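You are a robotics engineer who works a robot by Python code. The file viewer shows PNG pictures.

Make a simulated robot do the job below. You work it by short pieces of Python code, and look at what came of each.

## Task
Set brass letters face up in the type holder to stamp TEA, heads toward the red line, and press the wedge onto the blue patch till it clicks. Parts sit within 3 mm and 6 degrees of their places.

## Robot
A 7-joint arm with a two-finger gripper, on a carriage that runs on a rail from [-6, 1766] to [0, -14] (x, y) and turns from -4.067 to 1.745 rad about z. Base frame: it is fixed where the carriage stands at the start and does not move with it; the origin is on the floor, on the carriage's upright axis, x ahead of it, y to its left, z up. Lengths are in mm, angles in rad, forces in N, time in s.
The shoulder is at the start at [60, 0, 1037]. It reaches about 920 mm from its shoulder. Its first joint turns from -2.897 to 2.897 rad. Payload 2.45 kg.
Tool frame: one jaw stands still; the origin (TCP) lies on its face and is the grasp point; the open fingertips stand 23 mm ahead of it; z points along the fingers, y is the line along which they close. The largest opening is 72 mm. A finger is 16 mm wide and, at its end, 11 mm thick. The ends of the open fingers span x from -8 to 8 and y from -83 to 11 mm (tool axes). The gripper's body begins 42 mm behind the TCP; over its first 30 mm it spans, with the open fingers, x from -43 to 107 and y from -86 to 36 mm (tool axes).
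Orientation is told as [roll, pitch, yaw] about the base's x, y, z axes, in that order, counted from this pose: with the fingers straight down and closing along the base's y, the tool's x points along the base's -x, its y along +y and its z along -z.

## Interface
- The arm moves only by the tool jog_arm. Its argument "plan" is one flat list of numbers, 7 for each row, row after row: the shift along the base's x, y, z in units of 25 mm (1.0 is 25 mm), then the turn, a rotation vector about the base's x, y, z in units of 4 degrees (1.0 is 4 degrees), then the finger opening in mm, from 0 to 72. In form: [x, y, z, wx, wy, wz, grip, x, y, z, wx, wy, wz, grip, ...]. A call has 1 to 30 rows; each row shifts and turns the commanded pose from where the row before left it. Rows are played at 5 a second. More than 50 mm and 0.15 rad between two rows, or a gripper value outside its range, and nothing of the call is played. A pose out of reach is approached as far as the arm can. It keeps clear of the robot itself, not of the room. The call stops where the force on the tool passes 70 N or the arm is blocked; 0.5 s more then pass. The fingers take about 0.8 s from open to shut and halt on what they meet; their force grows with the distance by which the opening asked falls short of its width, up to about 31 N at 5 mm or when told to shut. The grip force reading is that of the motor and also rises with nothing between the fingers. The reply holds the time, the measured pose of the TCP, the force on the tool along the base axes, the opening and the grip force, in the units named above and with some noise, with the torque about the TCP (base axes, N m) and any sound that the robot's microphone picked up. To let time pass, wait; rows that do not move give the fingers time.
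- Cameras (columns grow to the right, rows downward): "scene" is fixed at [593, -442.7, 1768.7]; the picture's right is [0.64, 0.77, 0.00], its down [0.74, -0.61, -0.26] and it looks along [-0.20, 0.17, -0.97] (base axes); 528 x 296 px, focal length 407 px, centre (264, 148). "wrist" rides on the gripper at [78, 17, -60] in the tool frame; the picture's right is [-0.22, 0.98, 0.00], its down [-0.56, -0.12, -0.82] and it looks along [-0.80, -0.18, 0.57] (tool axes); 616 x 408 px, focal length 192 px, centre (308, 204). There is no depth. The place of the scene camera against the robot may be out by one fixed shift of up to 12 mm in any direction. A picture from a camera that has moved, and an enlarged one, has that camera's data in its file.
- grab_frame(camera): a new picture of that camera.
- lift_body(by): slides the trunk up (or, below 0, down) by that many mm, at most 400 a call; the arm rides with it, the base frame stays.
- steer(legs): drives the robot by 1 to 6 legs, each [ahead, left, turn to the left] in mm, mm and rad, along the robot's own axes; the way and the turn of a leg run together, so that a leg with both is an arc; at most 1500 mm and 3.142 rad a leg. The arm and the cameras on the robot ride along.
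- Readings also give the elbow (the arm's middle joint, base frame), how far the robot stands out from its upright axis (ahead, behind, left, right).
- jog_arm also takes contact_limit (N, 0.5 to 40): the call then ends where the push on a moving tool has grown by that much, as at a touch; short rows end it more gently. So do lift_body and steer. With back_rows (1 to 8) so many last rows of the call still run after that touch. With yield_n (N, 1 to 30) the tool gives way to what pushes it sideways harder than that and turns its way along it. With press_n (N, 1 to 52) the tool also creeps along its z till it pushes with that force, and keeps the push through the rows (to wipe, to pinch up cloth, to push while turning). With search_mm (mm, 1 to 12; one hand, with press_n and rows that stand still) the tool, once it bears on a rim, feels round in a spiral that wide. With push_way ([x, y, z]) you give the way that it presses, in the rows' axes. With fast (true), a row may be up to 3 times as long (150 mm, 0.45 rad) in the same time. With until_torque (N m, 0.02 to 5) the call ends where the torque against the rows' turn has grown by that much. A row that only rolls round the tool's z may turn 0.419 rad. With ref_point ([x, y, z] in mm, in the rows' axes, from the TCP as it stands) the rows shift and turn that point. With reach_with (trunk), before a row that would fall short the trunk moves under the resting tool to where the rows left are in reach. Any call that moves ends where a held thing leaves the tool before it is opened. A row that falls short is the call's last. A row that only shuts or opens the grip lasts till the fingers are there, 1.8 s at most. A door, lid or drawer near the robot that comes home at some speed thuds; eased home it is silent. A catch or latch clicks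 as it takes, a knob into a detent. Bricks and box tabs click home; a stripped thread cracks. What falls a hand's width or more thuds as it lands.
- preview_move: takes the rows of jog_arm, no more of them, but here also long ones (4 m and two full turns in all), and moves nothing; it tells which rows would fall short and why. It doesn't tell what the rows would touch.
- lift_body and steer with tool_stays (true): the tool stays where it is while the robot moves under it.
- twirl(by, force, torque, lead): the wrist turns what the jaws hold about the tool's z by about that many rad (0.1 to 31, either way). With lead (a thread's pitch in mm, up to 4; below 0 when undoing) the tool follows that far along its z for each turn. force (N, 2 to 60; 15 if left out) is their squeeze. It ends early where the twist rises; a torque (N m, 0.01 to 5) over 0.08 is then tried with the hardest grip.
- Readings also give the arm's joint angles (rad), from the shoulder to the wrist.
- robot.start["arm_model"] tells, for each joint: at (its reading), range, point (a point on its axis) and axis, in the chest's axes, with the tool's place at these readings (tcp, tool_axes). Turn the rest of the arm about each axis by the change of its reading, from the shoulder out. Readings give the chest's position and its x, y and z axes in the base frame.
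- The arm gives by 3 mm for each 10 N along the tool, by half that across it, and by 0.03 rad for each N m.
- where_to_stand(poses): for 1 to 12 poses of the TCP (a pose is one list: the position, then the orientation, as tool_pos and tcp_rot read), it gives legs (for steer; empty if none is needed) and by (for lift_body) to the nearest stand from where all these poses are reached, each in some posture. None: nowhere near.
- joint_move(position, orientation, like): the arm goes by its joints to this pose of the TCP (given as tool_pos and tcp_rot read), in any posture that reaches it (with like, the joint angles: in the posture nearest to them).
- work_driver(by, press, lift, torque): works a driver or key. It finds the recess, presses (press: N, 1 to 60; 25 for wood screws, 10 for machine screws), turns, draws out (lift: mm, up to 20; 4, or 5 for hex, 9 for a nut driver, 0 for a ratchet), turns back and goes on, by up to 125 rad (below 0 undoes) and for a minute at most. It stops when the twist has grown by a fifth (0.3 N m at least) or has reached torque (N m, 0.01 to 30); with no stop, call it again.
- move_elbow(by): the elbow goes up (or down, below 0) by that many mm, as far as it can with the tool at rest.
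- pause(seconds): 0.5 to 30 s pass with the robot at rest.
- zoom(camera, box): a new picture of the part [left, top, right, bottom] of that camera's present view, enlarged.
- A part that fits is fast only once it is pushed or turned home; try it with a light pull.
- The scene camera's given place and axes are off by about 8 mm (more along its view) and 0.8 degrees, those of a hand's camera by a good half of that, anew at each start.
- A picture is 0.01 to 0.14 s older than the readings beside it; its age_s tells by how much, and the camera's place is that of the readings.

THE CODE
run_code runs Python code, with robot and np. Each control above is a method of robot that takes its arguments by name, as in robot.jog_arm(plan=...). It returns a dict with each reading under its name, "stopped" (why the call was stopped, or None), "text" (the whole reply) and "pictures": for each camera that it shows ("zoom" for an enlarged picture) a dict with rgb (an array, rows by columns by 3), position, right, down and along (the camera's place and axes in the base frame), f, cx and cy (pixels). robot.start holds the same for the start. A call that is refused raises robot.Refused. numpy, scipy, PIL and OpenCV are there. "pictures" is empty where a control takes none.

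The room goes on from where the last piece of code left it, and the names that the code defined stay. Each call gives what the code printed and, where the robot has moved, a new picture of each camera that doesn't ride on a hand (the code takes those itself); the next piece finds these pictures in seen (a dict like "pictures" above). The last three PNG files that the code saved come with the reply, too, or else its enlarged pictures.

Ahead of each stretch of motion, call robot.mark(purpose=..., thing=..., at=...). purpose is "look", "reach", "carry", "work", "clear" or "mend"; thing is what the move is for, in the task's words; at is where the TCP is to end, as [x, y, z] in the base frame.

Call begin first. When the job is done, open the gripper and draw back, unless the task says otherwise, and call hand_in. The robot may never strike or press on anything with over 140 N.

Request:
begin()

```text
The code runs in /workdir/runs/start0.
time_s: 0.0
tool_pos: [250.1, -360.2, 1143.5]
tcp_rot: [0.002, 0.0, -0.001]
ft_force: [0.4, 0.2, 0.0]
ft_torque: [-0.03, 0.0, 0.03]
grip_width: 72.0
grip_force: 0.1
joint angles: [0.745, 0.161, -0.386, 1.876, -0.302, 1.316, -1.527]
elbow: [123.1, -80.2, 1434.3]
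trunk travel left (down, up): [-520.0, 70.0]
robot x, y, heading: [0.3, 0.3, 0.0]
stands out: [309.0, 228.0, 1976.0, 446.0]
chest position: [0.5, -0.7, 1036.1]
chest axes: [[1.0, 0.0, 0.0], [0.0, 1.0, 0.0], [0.0, 0.0, 1.0]]
at 0 s; pictures: scene
```

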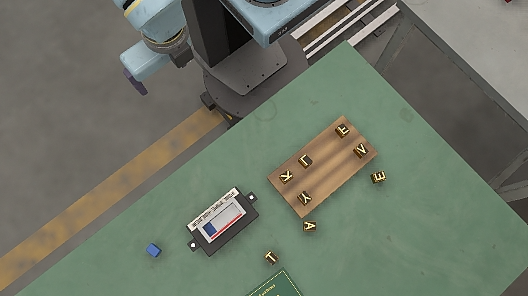

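```python
from PIL import Image
print({k:(v if k not in('pictures',) else None) for k,v in robot.start.items()})
p=robot.start['pictures']['scene']
print({k:v for k,v in p.items() if k!='rgb'})
def save(p,name):
    Image.fromarray(np.asarray(p['rgb']).astype('uint8')).save(name)
Z={}
for n,b in dict(holder=[180,180,268,262],letters=[255,140,343,240],l2=[320,110,400,190]).items():
    r=robot.zoom(camera='scene',box=b); q=r['pictures']['zoom']; Z[n]=q
    print(n,q['rgb'].shape,{k:v for k,v in q.items() if k!='rgb'})
    save(q,n+'.png')
```

```text
{'stopped': None, 'text': 'time_s: 0.0\ntool_pos: [250.1, -360.2, 1143.5]\ntcp_rot: [0.002, 0.0, -0.001]\nft_force: [0.4, 0.2, 0.0]\nft_torque: [-0.03, 0.0, 0.03]\ngrip_width: 72.0\ngrip_force: 0.1\njoint angles: [0.745, 0.161, -0.386, 1.876, -0.302, 1.316, -1.527]\nelbow: [123.1, -80.2, 1434.3]\ntrunk travel left (down, up): [-520.0, 70.0]\nrobot x, y, heading: [0.3, 0.3, 0.0]\nstands out: [309.0, 228.0, 1976.0, 446.0]\nchest position: [0.5, -0.7, 1036.1]\nchest axes: [[1.0, 0.0, 0.0], [0.0, 1.0, 0.0], [0.0, 0.0, 1.0]]', 'time_s': 0.0, 'tool_pos': [250.1, -360.2, 1143.5], 'tcp_rot': [0.002, 0.0, -0.001], 'ft_force': [0.4, 0.2, 0.0], 'ft_torque': [-0.03, 0.0, 0.03], 'grip_width': 72.0, 'grip_force': 0.1, 'joint angles': [0.745, 0.161, -0.386, 1.876, -0.302, 1.316, -1.527], 'elbow': [123.1, -80.2, 1434.3], 'trunk travel left (down, up)': [-520.0, 70.0], 'robot x, y, heading': [0.3, 0.3, 0.0], 'stands out': [309.0, 228.0, 1976.0, 446.0], 'chest position': [0.5, -0.7, 1036.1], 'chest axes': [[1.0, 0.0, 0.0], [0.0, 1.0, 0.0], [0.0, 0.0, 1.0]], 'pictures': None, 'arm_model': {'at': [0.74595, 0.16144, -0.38624, 1.87623, -0.30159, 1.3165, -1.52629], 'range': [[-2.86234, 2.86234], [-1.46608, 2.05949], [-2.56563, 2.56563], [0.03491,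 2.56563], [-2.86234, 2.86234], [-2.86234, 2.86234], [-3.00197, 3.00197]], 'point': [[60.0, 0.0, -168.4], [60.0, 0.0, 0.0], [74.4, -13.3, 120.2], [123.8, -78.6, 394.9], [170.4, -178.2, 383.7], [249.9, -359.6, 287.0], [250.0, -359.6, 217.0]], 'axis': [[0.0, 0.0, -1.0], [0.6786, 0.7345, 0.0], [0.118, -0.109, 0.987], [0.9018, 0.428, -0.0605], [0.3611, -0.8229, -0.4387], [0.8651, 0.0384, -0.5001], [0.0001, 0.0, -1.0]], 'slides': [False, False, False, False, False, False, False], 'tcp': [250.0, -359.6, 105.4], 'tool_axes': [[-1.0, 0.0001, -0.0001], [0.0001, 1.0, 0.0], [0.0001, 0.0, -1.0]]}}
{'position': array([ 593. , -442.7, 1768.7]), 'right': array([0.6361, 0.7716, 0.    ]), 'down': array([ 0.745 , -0.6142, -0.2604]), 'along': array([-0.2009,  0.1656, -0.9655]), 'f': 406.6, 'cx': 264.0, 'cy': 148.0, 'age_s': 0.046}
holder (296, 528, 3) {'position': array([ 593. , -442.7, 1768.7]), 'right': array([0.6361, 0.7716, 0.    ]), 'down': array([ 0.745 , -0.6142, -0.2604]), 'along': array([-0.2009,  0.1656, -0.9655]), 'f': 1467.8, 'cx': 408.4, 'cy': -115.5, 'age_s': 0.046}
letters (296, 528, 3) {'position': array([ 593. , -442.7, 1768.7]), 'right': array([0.6361, 0.7716, 0.    ]), 'down': array([ 0.745 , -0.6142, -0.2604]), 'along': array([-0.2009,  0.1656, -0.9655]), 'f': 1203.6, 'cx': 160.4, 'cy': 23.7, 'age_s': 0.046}
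l2 (296, 528, 3) {'position': array([ 593. , -442.7, 1768.7]), 'right': array([0.6361, 0.7716, 0.    ]), 'down': array([ 0.745 , -0.6142, -0.2604]), 'along': array([-0.2009,  0.1656, -0.9655]), 'f': 1504.5, 'cx': -91.2, 'cy': 140.6, 'age_s': 0.046}
at 0 s; pictures: holder.png, letters.png, l2.png
```

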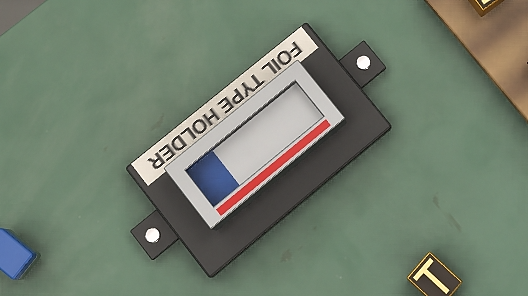

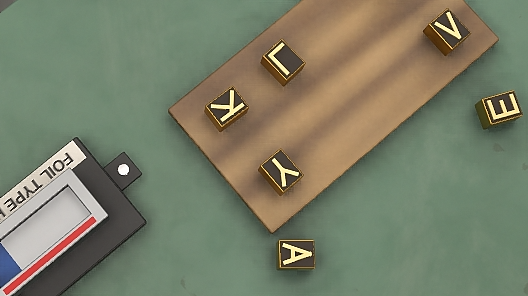

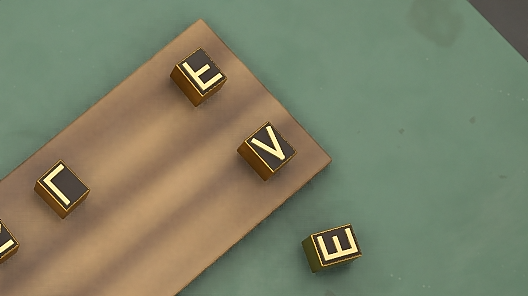

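```python
def zm(cam,c,w=88):
    H={'scene':(528,296),'wrist':(616,408)}[cam]
    h=w*H[1]/H[0]
    b=[c[0]-w/2,c[1]-h/2,c[0]+w/2,c[1]+h/2]
    b=[int(round(v)) for v in b]
    return robot.zoom(camera=cam,box=b)['pictures']['zoom']
def up(q,s=2):
    a=np.asarray(q['rgb'] if isinstance(q,dict) else q).astype('uint8')
    return Image.fromarray(a).resize((a.shape[1]*s,a.shape[0]*s),Image.BICUBIC)
Z['card']=zm('scene',(275,270),88); up(Z['card']).save('card.png')
Z['w']=zm('scene',(160,247),60); up(Z['w']).save('w.png')
Z['h']=zm('scene',(222,219),88); up(Z['h']).save('h.png')
for n in ['card','w','h']: print({k:v for k,v in Z[n].items() if k in('f','cx','cy')},Z[n]['rgb'].shape)
```

```text
{'f': 2407.2, 'cx': 198.9, 'cy': -574.2} (296, 528, 3)
{'f': 3540.0, 'cx': 1169.4, 'cy': -713.9} (296, 528, 3)
{'f': 2407.2, 'cx': 512.6, 'cy': -272.3} (296, 528, 3)
at 0 s; pictures: card.png, w.png, h.png
```

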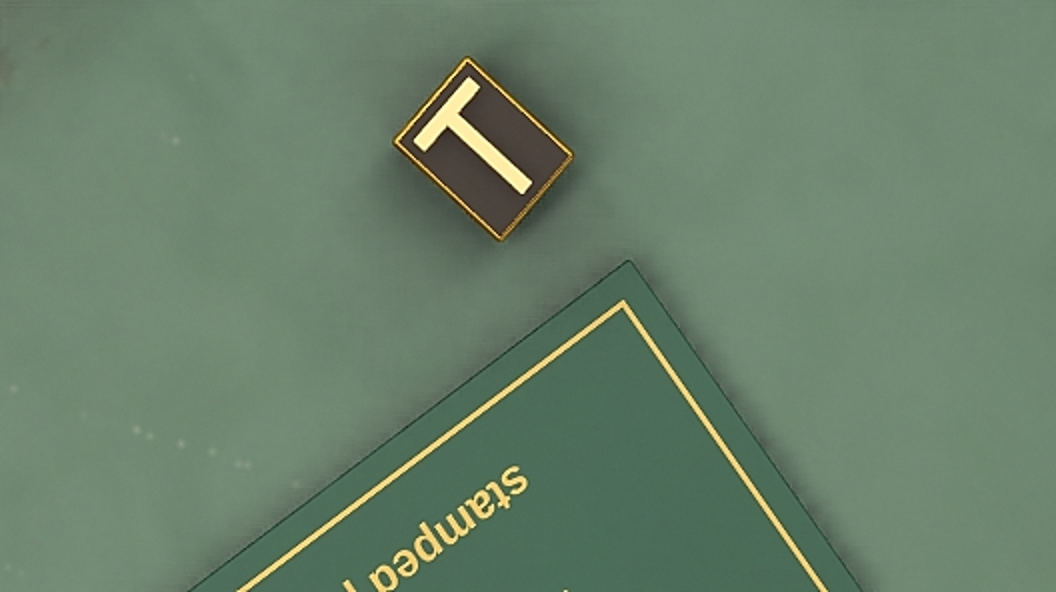

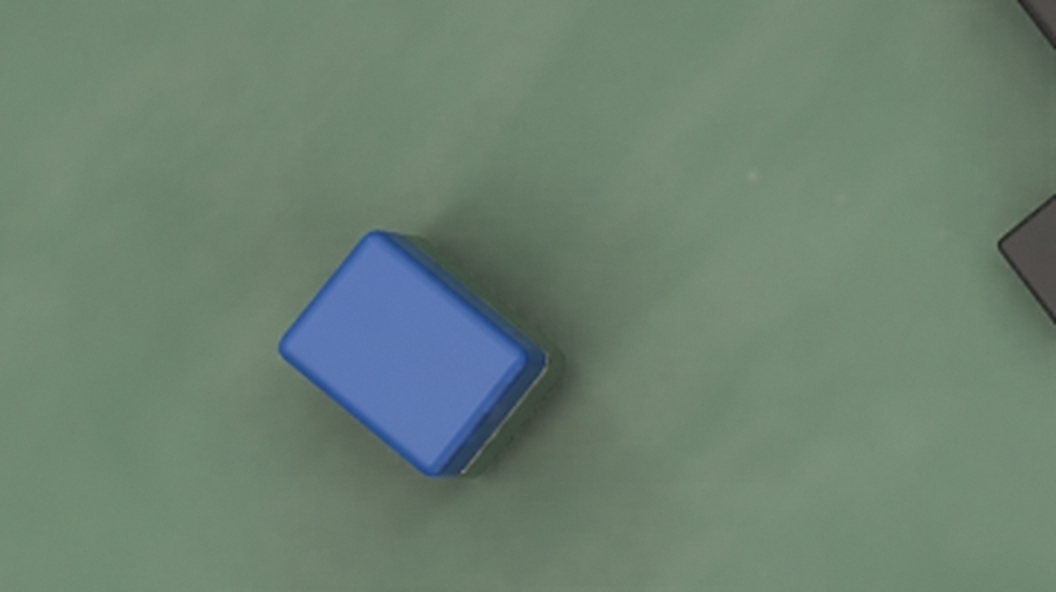

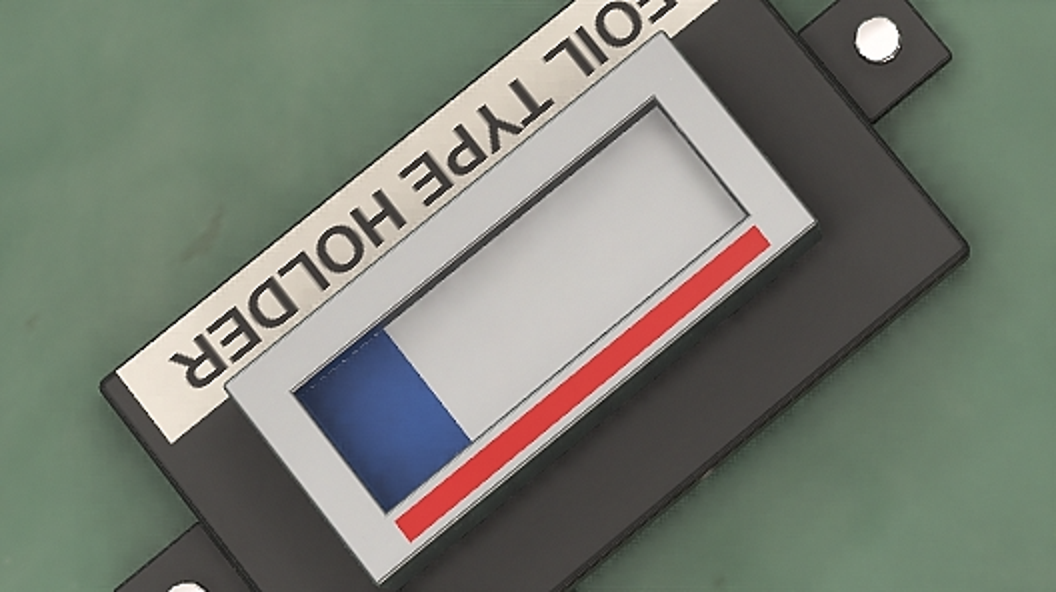

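```python
ims=[]
for n,c in dict(T=(271,258),A=(310,227),E=(378,177),F=(342,130),K=(286,177),L=(305,160),Y=(305,198),V=(361,150)).items():
    q=zm('scene',c,88); Z[n]=q
    a=np.asarray(q['rgb']).astype('uint8')
    ims.append(np.asarray(Image.fromarray(a[148-64:148+64,264-64:264+64]).resize((384,384),Image.BICUBIC)))
Image.fromarray(np.vstack([np.hstack(ims[:4]),np.hstack(ims[4:])])).save('all.png')
r=robot.grab_frame(camera='wrist'); q=r['pictures']['wrist']; up(q).save('wr.png'); print({k:v for k,v in q.items() if k!='rgb'})
up(robot.grab_frame(camera='scene')['pictures']['scene'],3).save('sc.png')
```

```text
{'position': array([ 172.4, -341.4, 1203.8]), 'right': array([2.189e-01, 9.757e-01, 2.000e-04]), 'down': array([ 0.5596, -0.1258,  0.8192]), 'along': array([ 0.7993, -0.1793, -0.5735]), 'f': 192.3, 'cx': 308.0, 'cy': 204.0, 'age_s': 0.044}
at 0 s; pictures: all.png, wr.png, sc.png
```

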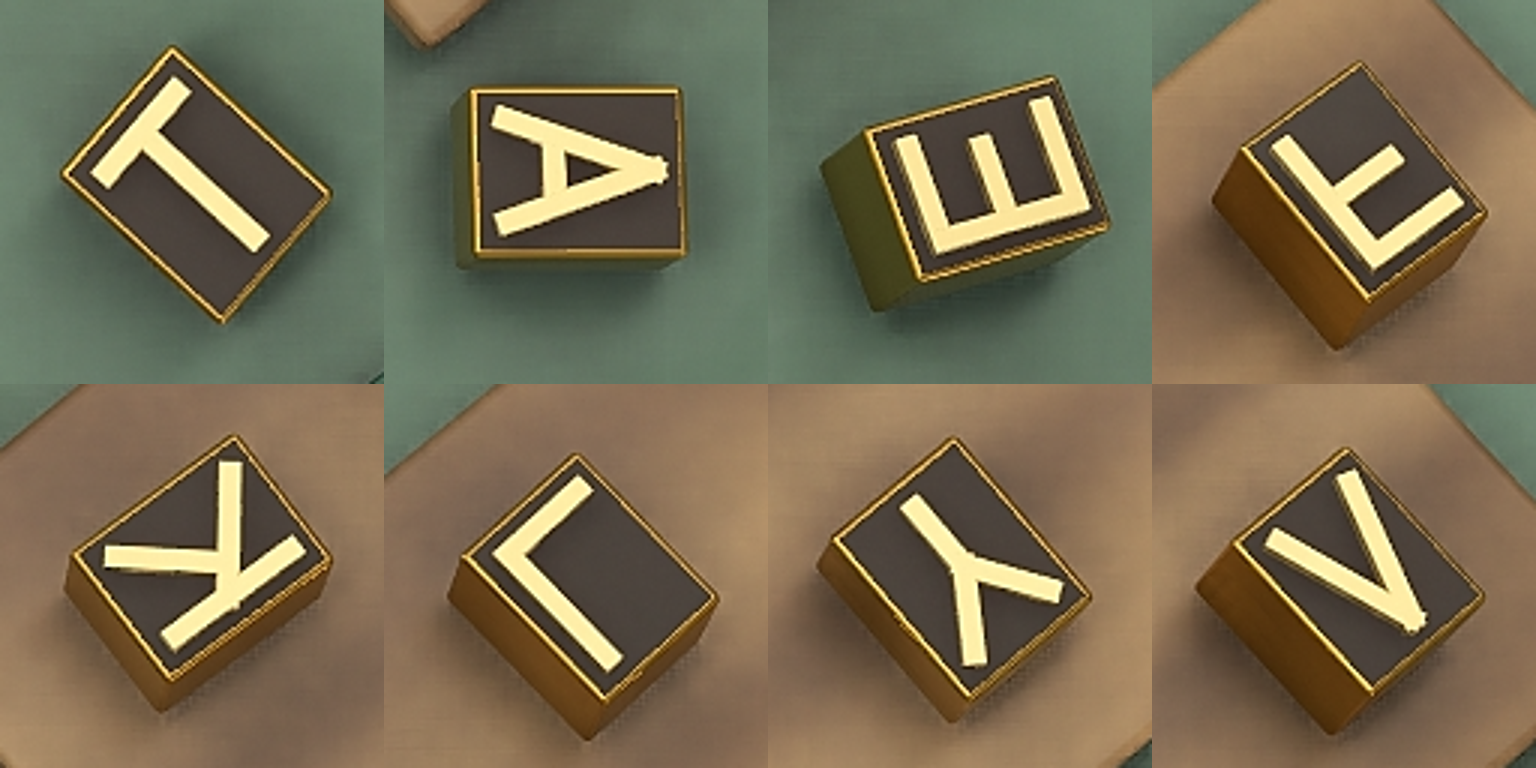

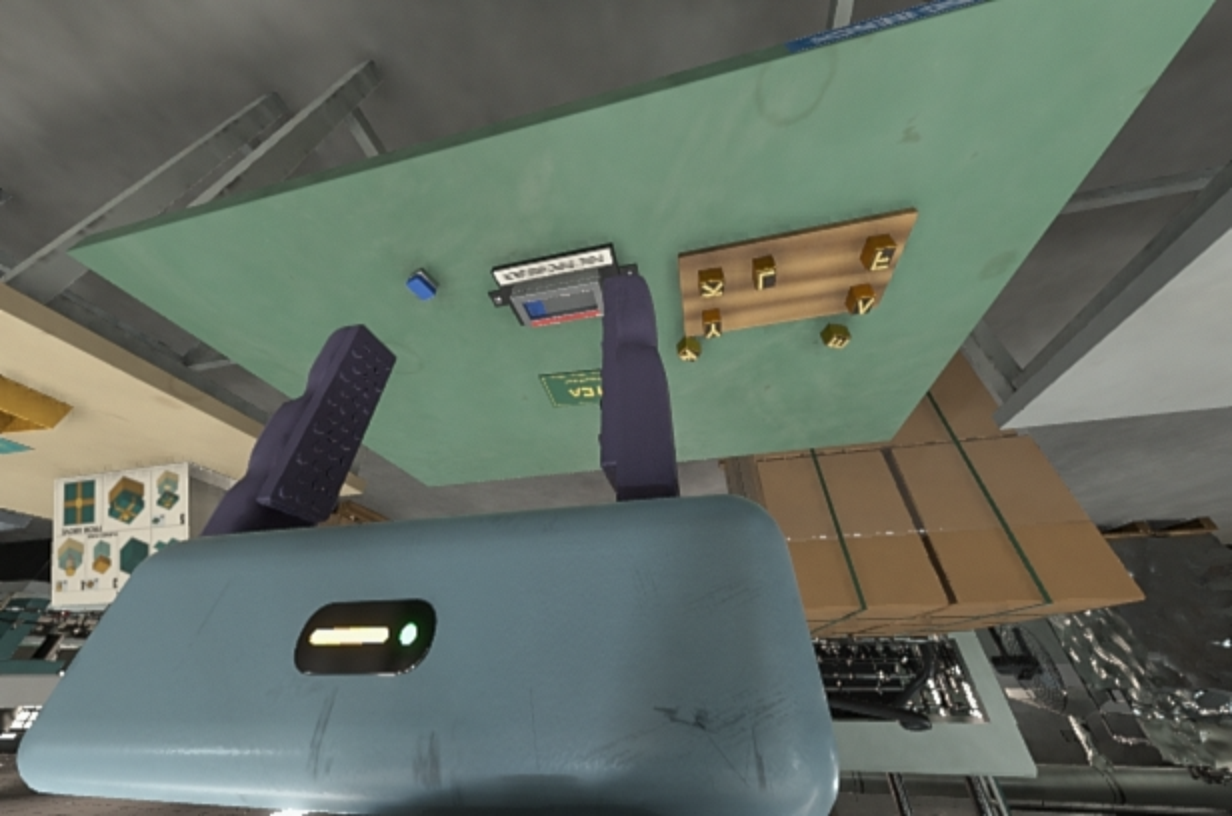

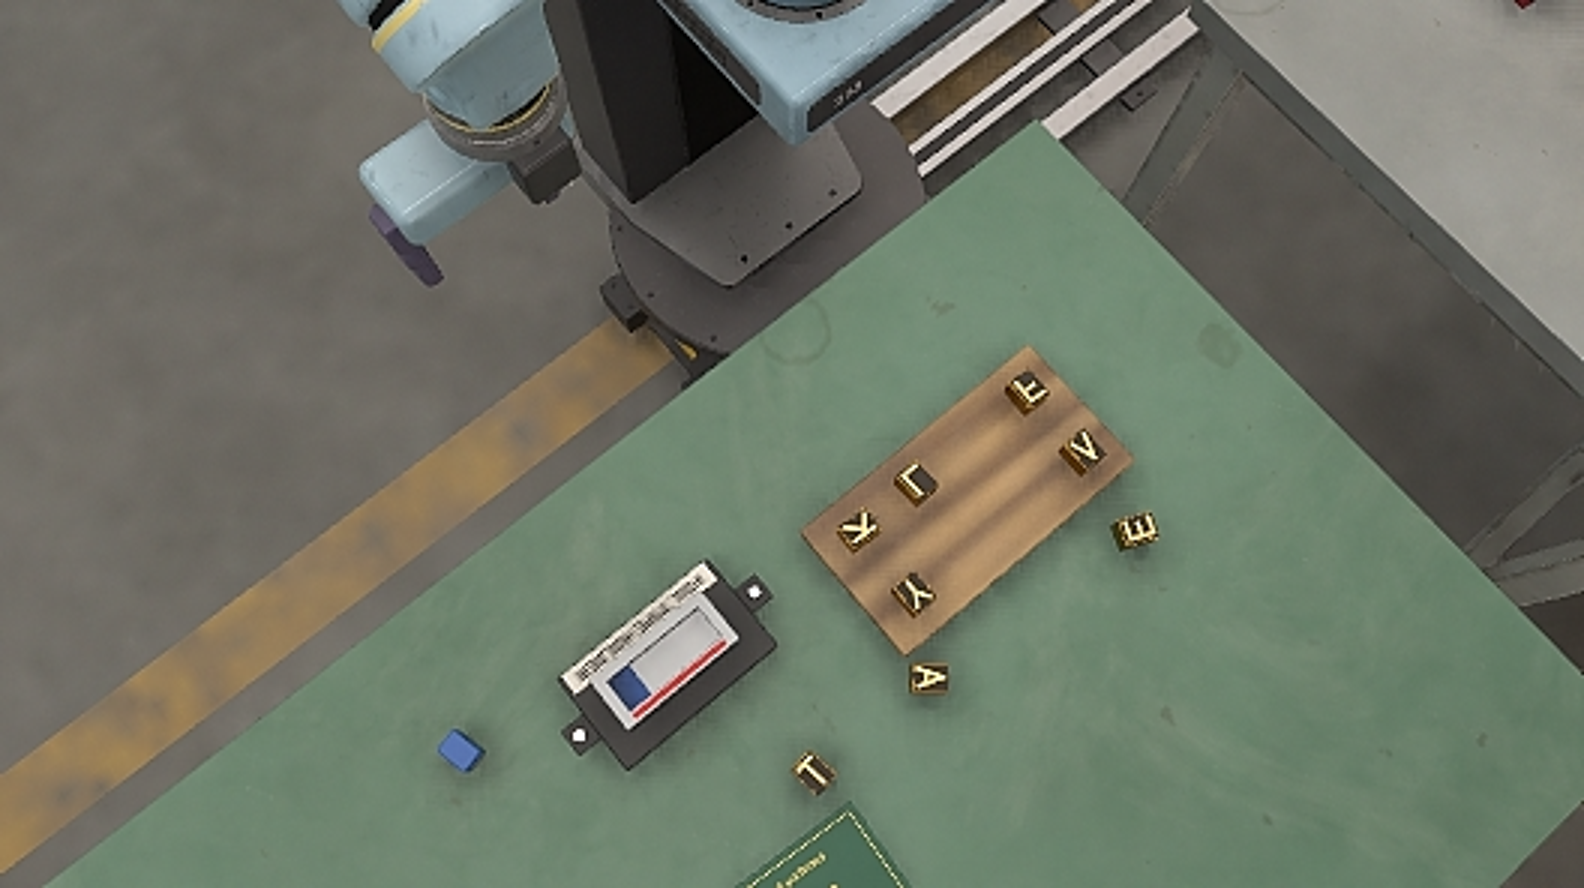

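```python
W0={}
for n,c,w in [('card',(292,192),102),('hold',(280,143),102),('wedge',(211,142),102),('A',(348,165),102),('E',(425,150),102)]:
    W0[n]=zm('wrist',c,w); print(n,W0[n]['rgb'].shape,{k:v for k,v in W0[n].items() if k in('f','cx','cy','position')})
up(W0['card']).rotate(180).save('a.png');up(W0['hold']).save('b.png');up(W0['wedge']).save('c.png')
```

```text
card (408, 616, 3) {'position': array([ 172.4, -341.4, 1203.8]), 'f': 1153.8, 'cx': 404.0, 'cy': 276.0}
hold (408, 616, 3) {'position': array([ 172.4, -341.4, 1203.8]), 'f': 1153.8, 'cx': 476.0, 'cy': 570.0}
wedge (408, 616, 3) {'position': array([ 172.4, -341.4, 1203.8]), 'f': 1153.8, 'cx': 890.0, 'cy': 576.0}
A (408, 616, 3) {'position': array([ 172.4, -341.4, 1203.8]), 'f': 1153.8, 'cx': 68.0, 'cy': 438.0}
E (408, 616, 3) {'position': array([ 172.4, -341.4, 1203.8]), 'f': 1153.8, 'cx': -394.0, 'cy': 528.0}
at 0 s; pictures: a.png, b.png, c.png
```

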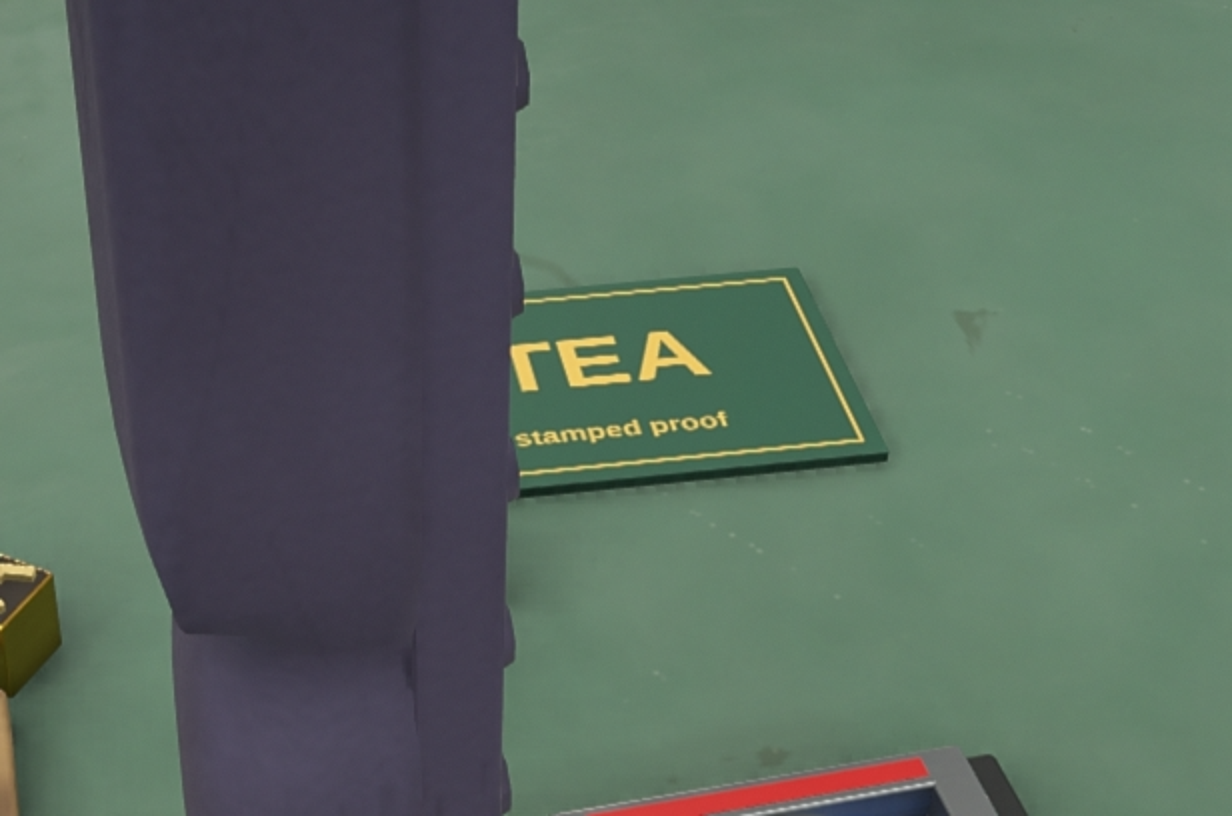

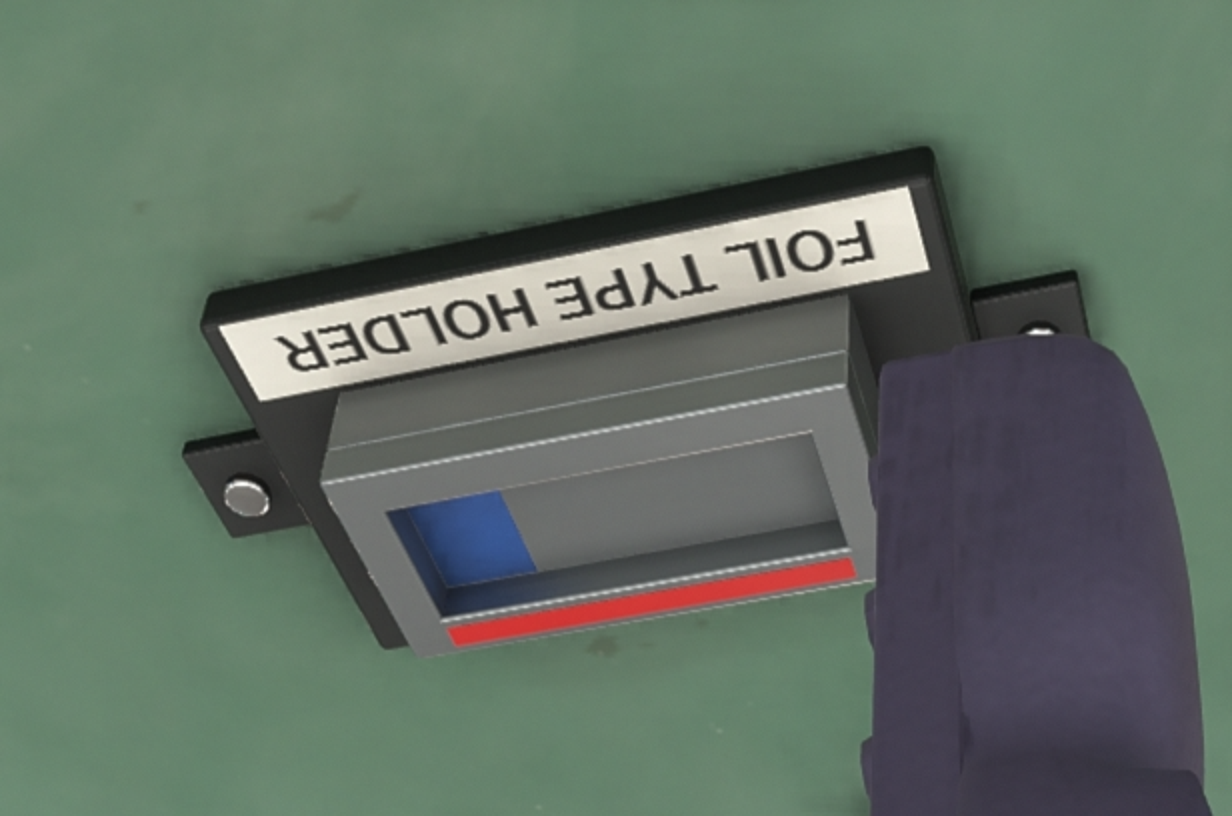

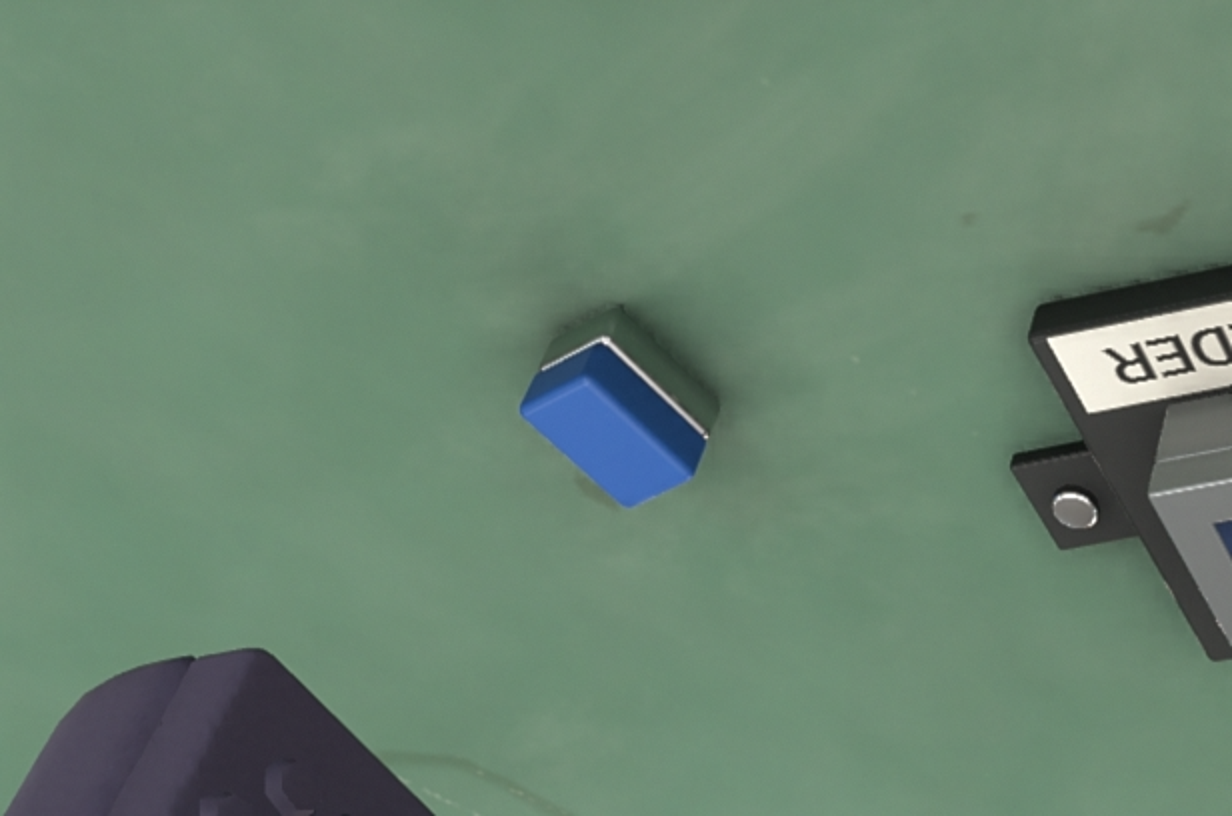

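```python
def ray(q,u,v,s=1):
    u=u/s; v=v/s
    d=np.array(q['along'])+np.array(q['right'])*(u-q['cx'])/q['f']+np.array(q['down'])*(v-q['cy'])/q['f']
    return np.array(q['position'],float),d/np.linalg.norm(d)
def tri(rs):
    A=np.zeros((3,3));b=np.zeros(3)
    for o,d in rs:
        M=np.eye(3)-np.outer(d,d);A+=M;b+=M@o
    p=np.linalg.solve(A,b)
    return p,[round(float(np.linalg.norm(np.cross(p-o,d))),2) for o,d in rs]
def onz(q,u,v,z,s=1):
    o,d=ray(q,u,v,s); return o+d*(z-o[2])/d[2]
def proj(q,P):
    P=np.atleast_2d(P)-np.array(q['position'])
    z=P@np.array(q['along'])
    return np.stack([q['cx']+q['f']*(P@np.array(q['right']))/z,q['cy']+q['f']*(P@np.array(q['down']))/z],-1)
np.set_printoptions(precision=2,suppress=True,linewidth=150)
pairs={'in nr':((291,391),(386,511)),'in nl':((655,95),(813,431)),'in fl':((750,215),(850,549)),'in fr':((387,514),(442,619)),'out nr':((224,385),(322,483)),'out nl':((663,30),(847,385)),'lab r':((116,372),(219,325)),'lab r2':((172,444),(259,401))}
for k,(a,b) in pairs.items(): print(k,*tri([ray(Z['h'],*a,2),ray(W0['hold'],*b,2)]))
for a,b in [((278,348),(520,410)),((376,230),(587,378)),((528,358),(694,476)),((432,476),(628,507))]:
    print('wedge',*tri([ray(Z['w'],*a,2),ray(W0['wedge'],*b,2)]))
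print('speck',*tri([ray(Z['w'],752,176,2),ray(W0['wedge'],855,359,2)]))
print('spot',*tri([ray(Z['h'],33,323,2),ray(W0['wedge'],968,219,2)]))
up(W0['A']).save('a.png');up(W0['E']).save('b.png')
```

```text
in nr [ 449.53 -513.91  834.07] [6.05, 6.05]
in nl [ 450.13 -425.32  832.81] [5.96, 5.96]
in fl [ 480.05 -425.65  832.87] [6.04, 6.04]
in fr [ 479.33 -514.19  833.45] [6.41, 6.41]
out nr [ 440.29 -523.2   834.17] [6.22, 6.22]
out nl [ 441.26 -416.2   832.77] [5.89, 5.89]
lab r [ 419.96 -540.36  806.06] [6.34, 6.34]
lab r2 [ 438.17 -540.43  806.5 ] [6.58, 6.58]
wedge [ 405.3  -644.41  818.28] [6.41, 6.41]
wedge [ 401.26 -625.97  818.93] [6.62, 6.62]
wedge [ 427.27 -620.26  818.13] [6.47, 6.47]
wedge [ 431.36 -638.45  818.07] [6.4, 6.4]
speck [ 423.38 -587.53  794.54] [6.42, 6.42]
spot [ 399.32 -548.61  794.44] [6.55, 6.55]
at 0 s; pictures: a.png, b.png
```

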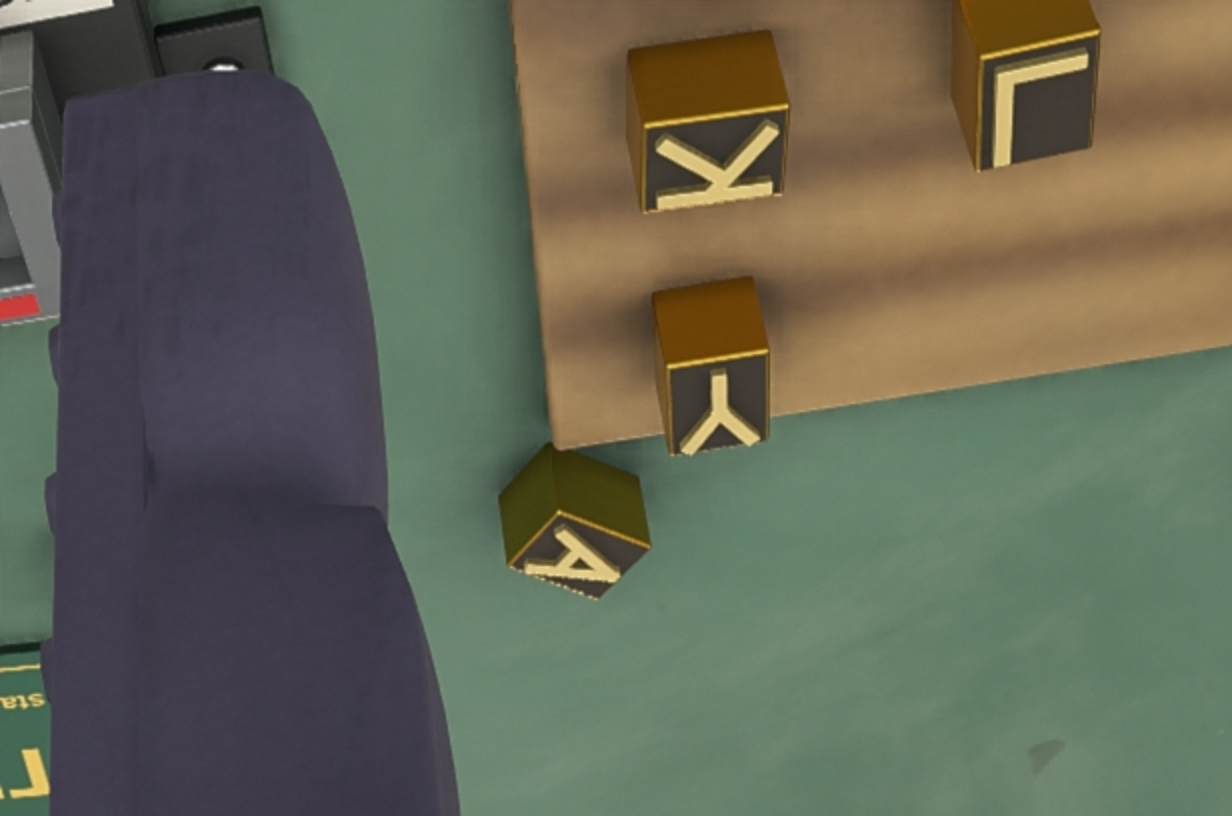

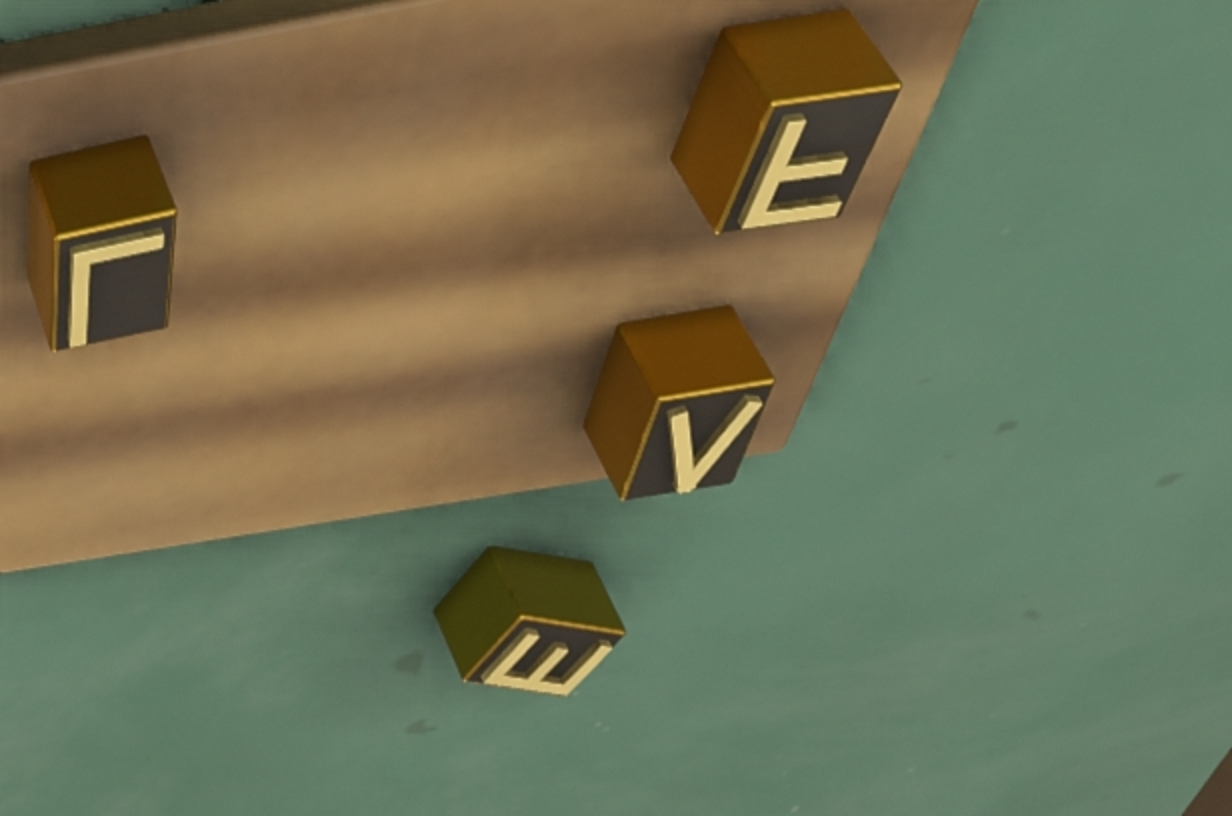

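```python
def a2z(u,v,i): # montage -> zoom px
    return (264-64+(u-384*(i%4))/3,148-64+(v-384*(i//4))/3)
Ac=[(473,89),(683,90),(686,254),(476,253)]
Aw=[(560,511),(651,546),(598,600),(508,567)]
for a,b in zip(Ac,Aw): print('A',*tri([ray(Z['A'],*a2z(*a,1)),ray(W0['A'],*b,2)]))
Ec=[(866,131),(1056,77),(1110,226),(920,280)]
Ew=[(522,616),(626,632),(571,694),(465,680)]
for a,b in zip(Ec,Ew): print('E',*tri([ray(Z['E'],*a2z(*a,2)),ray(W0['E'],*b,2)]))
print('Eb',*tri([ray(Z['E'],*a2z(820,165,2)),ray(W0['E'],490,545,2)]))
print('Eb',*tri([ray(Z['E'],*a2z(874,313,2)),ray(W0['E'],433,611,2)]))
Tc=[(62,174),(171,46),(332,194),(223,324)]
for n,i,C in [('T',0,Tc),('A',1,Ac),('E',2,Ec)]:
    P=np.array([onz(Z[n],*a2z(*c,i),819) for c in C])
    print(n,P.mean(0),[ (round(np.linalg.norm(P[(k+1)%4]-P[k]),1), round(np.degrees(np.arctan2(*(P[(k+1)%4]-P[k])[[1,0]])),1)) for k in range(4)])
print(robot.start['arm_model'])
```

```text
A [ 588.8  -324.76  815.22] [5.7, 5.7]
A [ 606.48 -303.79  814.74] [5.82, 5.82]
A [ 622.34 -317.59  815.8 ] [5.88, 5.88]
A [ 604.77 -338.52  816.23] [5.89, 5.89]
E [ 609.34 -123.52  814.27] [4.59, 4.59]
E [620.34 -98.53 814.11] [4.54, 4.54]
E [ 639.51 -106.64  814.34] [3.99, 3.99]
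E [ 628.61 -132.08  814.62] [4.6, 4.6]
Eb [ 609.11 -123.6   790.69] [4.5, 4.5]
Eb [ 628.76 -132.43  791.07] [4.7, 4.7]
T [ 603.27 -429.95  819.  ] [(np.float64(21.0), np.float64(99.1)), (np.float64(27.3), np.float64(8.7)), (np.float64(21.1), np.float64(-80.8)), (np.float64(27.4), np.float64(-171.5))]
A [ 606.07 -315.79  819.  ] [(np.float64(27.3), np.float64(50.2)), (np.float64(20.9), np.float64(-40.4)), (np.float64(27.1), np.float64(-129.8)), (np.float64(20.9), np.float64(140.1))]
E [ 623.54 -112.21  819.  ] [(np.float64(27.0), np.float64(66.3)), (np.float64(21.1), np.float64(-23.9)), (np.float64(26.9), np.float64(-113.7)), (np.float64(21.0), np.float64(156.5))]
{'at': [0.74595, 0.16144, -0.38624, 1.87623, -0.30159, 1.3165, -1.52629], 'range': [[-2.86234, 2.86234], [-1.46608, 2.05949], [-2.56563, 2.56563], [0.03491, 2.56563], [-2.86234, 2.86234], [-2.86234, 2.86234], [-3.00197, 3.00197]], 'point': [[60.0, 0.0, -168.4], [60.0, 0.0, 0.0], [74.4, -13.3, 120.2], [123.8, -78.6, 394.9], [170.4, -178.2, 383.7], [249.9, -359.6, 287.0], [250.0, -359.6, 217.0]], 'axis': [[0.0, 0.0, -1.0], [0.6786, 0.7345, 0.0], [0.118, -0.109, 0.987], [0.9018, 0.428, -0.0605], [0.3611, -0.8229, -0.4387], [0.8651, 0.0384, -0.5001], [0.0001, 0.0, -1.0]], 'slides': [False, False, False, False, False, False, False], 'tcp': [250.0, -359.6, 105.4], 'tool_axes': [[-1.0, 0.0001, -0.0001], [0.0001, 1.0, 0.0], [0.0001, 0.0, -1.0]]}
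at 0 s; pictures: none, as the robot has not moved
```

```python
import time, cv2
from scipy.spatial.transform import Rotation as Rot
def mosaic(cam,n=4,rows=None,cols=None):
    Wd,H={'scene':(528,296),'wrist':(616,408)}[cam]
    w,h=Wd//n,H//n
    out=np.zeros((H*n,Wd*n,3),'uint8'); meta=[];rd=[]
    for i in (rows if rows is not None else range(n)):
        for j in (cols if cols is not None else range(n)):
            r=robot.zoom(camera=cam,box=[j*w,i*h,(j+1)*w,(i+1)*h]); q=r['pictures']['zoom']
            out[i*H:(i+1)*H,j*Wd:(j+1)*Wd]=q['rgb']
            meta.append(np.r_[q['position'],q['right'],q['down'],q['along'],q['f'],q['cx']+j*Wd,q['cy']+i*H])
            if r.get('tool_pos') is not None: rd.append(np.r_[r['tool_pos'],r['tcp_rot'],r['grip_width']])
    m=np.mean(meta,0)
    return dict(rgb=out,position=m[:3],right=m[3:6],down=m[6:9],along=m[9:12],f=m[12],cx=m[13],cy=m[14],sd=np.std(meta,0),rd=np.array(rd),last=r['text'])
t=time.time();M0=mosaic('wrist');print(time.time()-t,M0['f'],M0['cx'],M0['cy'],M0['sd'],M0['rd'],M0['last'])
S0=mosaic('scene');print(S0['f'],S0['cx'],S0['cy'],S0['sd'])
Image.fromarray(M0['rgb'][400:1150,350:1500]).save('a.png')
```

```text
5.920139789581299 769.2000000000002 1232.0 816.0 [0. 0. 0. 0. 0. 0. 0. 0. 0. 0. 0. 0. 0. 0. 0.] [] 4.00 times; it has an f, cx and cy of its own
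1626.5 1056.0 592.0 [0. 0. 0. 0. 0. 0. 0. 0. 0. 0. 0. 0. 0. 0. 0.]
at 0 s; pictures: a.png
```

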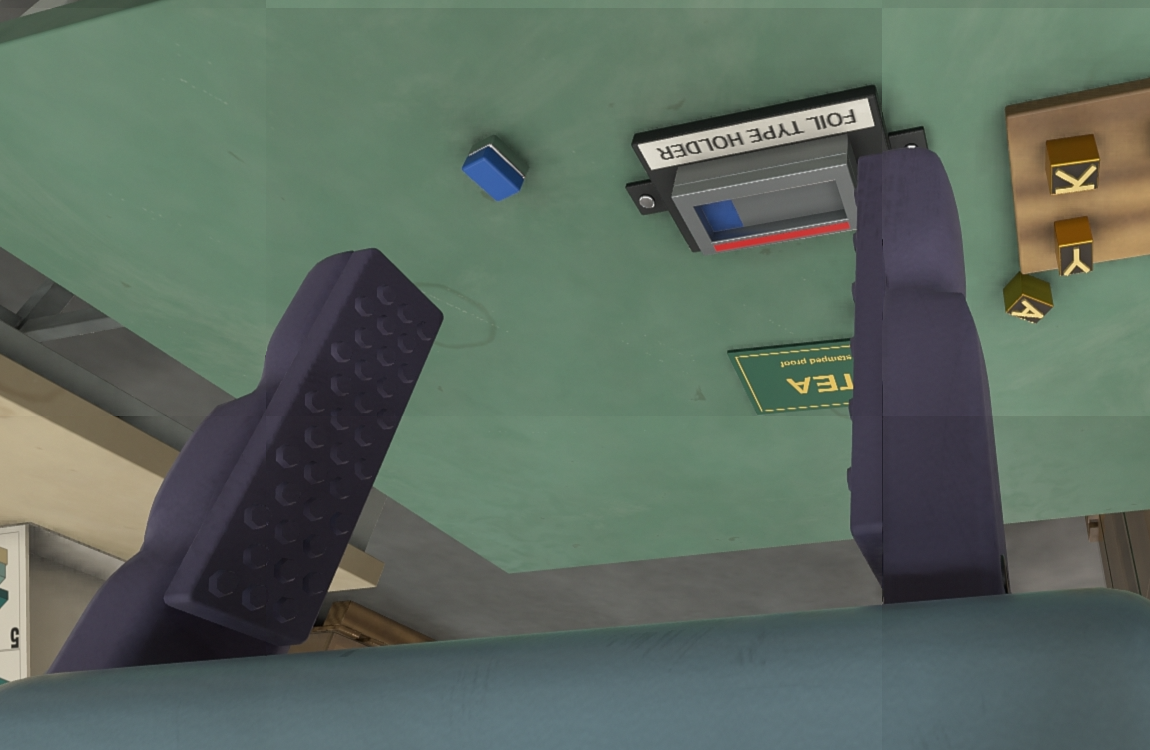

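```python
R0=np.diag([-1.,1,-1])
def Rtool(rpy): return Rot.from_euler('xyz',rpy).as_matrix()@R0
st=robot.start
Rt=Rtool(st['tcp_rot']);pt=np.array(st['tool_pos'])
Rc=np.stack([M0['right'],M0['down'],M0['along']],1)
print(Rt.T@(M0['position']-pt)); print(np.round(Rt.T@Rc,4).tolist())
for P in [(8,0,23),(-8,0,23),(8,11,23),(8,-72,23),(-8,-72,23),(8,-83,23),(8,0,0),(8,0,-23),(8,-72,-23),(-8,-72,-23)]:
    print(P,proj(M0,pt+Rt@np.array(P))-[350,400])
r=robot.grab_frame(camera='wrist');print(r.keys(),r['text'])
d=np.radians
poses={'A':[615,-310,828,0,0,d(-40)],'E':[630,-100,828,0,0,d(-24)],'T1':[590,-432,828,0,0,d(98.6)],'T2':[617,-428,828,0,0,d(-81.4)],'H-':[479,-436,860,0,0,d(-90)],'H+':[451,-480,860,0,0,d(90)],'W':[430,-630,830,0,0,d(-77.5)],'W+':[402,-636,830,0,0,d(102.5)]}
for k,p in poses.items():
    dp=(np.array(p[:3])-pt)/25
    r=robot.preview_move(plan=[*dp,0,0,np.degrees(p[5])/4,72]); print(k,r['text'])
print(robot.where_to_stand(poses=[list(map(float,p)) for p in poses.values()])['text'])
```

```text
[ 77.72  18.84 -60.26]
[[-0.2179, -0.5597, -0.7995], [0.9759, -0.1236, -0.1796], [0.0018, -0.8194, 0.5731]]
(8, 0, 23) [[860.04 222.51]]
(-8, 0, 23) [[884.81 300.78]]
(8, 11, 23) [[938.37 208.89]]
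(8, -72, 23) [[411.18 300.55]]
(-8, -72, 23) [[476.84 363.65]]
(8, -83, 23) [[351.   311.01]]
(8, 0, 0) [[856.62 350.06]]
(8, 0, -23) [[852.08 519.39]]
(8, -72, -23) [[277.64 578.35]]
(-8, -72, -23) [[375.68 623.66]]
dict_keys(['stopped', 'text', 'taken', 'pictures']) taken
A every row is in reach
E every row is in reach
T1 every row is in reach
T2 every row is in reach
H- every row is in reach
H+ every row is in reach
W every row is in reach
W+ would fall short: row 1 (row 1: joint 7 at its end (1 is at the shoulder); short by 8.0 mm and 0.035 rad; another posture of the arm reaches the last pose; with reach_with the robot looks for a place from which the rows are in reach)
legs: None
by: None
at 0 s; pictures: scene
```

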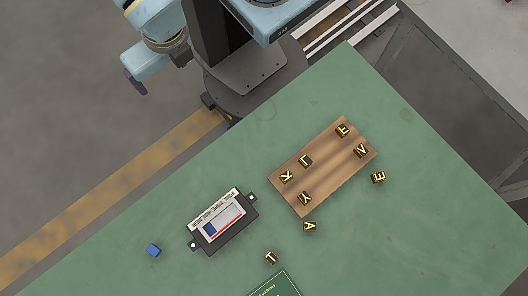

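```python
Rct0=Rt.T@Rc; pct0=Rt.T@(M0['position']-pt)
def tray(u,v,Rct=Rct0,f=769.2):
    d=Rct@np.array([(u-1232)/f,(v-816)/f,1]);return d/np.linalg.norm(d)
for (u,v) in [(377,248),(444,316),(185,607),(303,643)]:
    d_=tray(u+350,v+400); print(pct0+d_*(-72-pct0[1])/d_[1])
for (u,v) in [(860,157),(935,150),(851,530),(377,248),(350,252),(185,607),(165,600)]:
    d_=tray(u+350,v+400); print('x=8',pct0+d_*(8-pct0[0])/d_[0])
q=zm('wrist',(172,190),102);up(q).save('a.png');Fa=q
q=zm('wrist',(152,240),102);up(q).save('b.png');Fb=q
up(M0['rgb'][520:1030,1100:1450],2).save('c.png')
```

```text
[ 16.56 -72.    25.73]
[  1.61 -72.    25.45]
[ 16.23 -72.   -29.72]
[  1.22 -72.   -28.73]
x=8 [ 8.   -0.29 37.61]
x=8 [ 8.   11.02 35.92]
x=8 [  8.    -0.09 -24.22]
x=8 [  8.   -84.71  37.75]
x=8 [  8.   -90.23  38.06]
x=8 [  8.   -84.15 -25.63]
x=8 [  8.   -87.98 -24.41]
at 0 s; pictures: a.png, b.png, c.png
```

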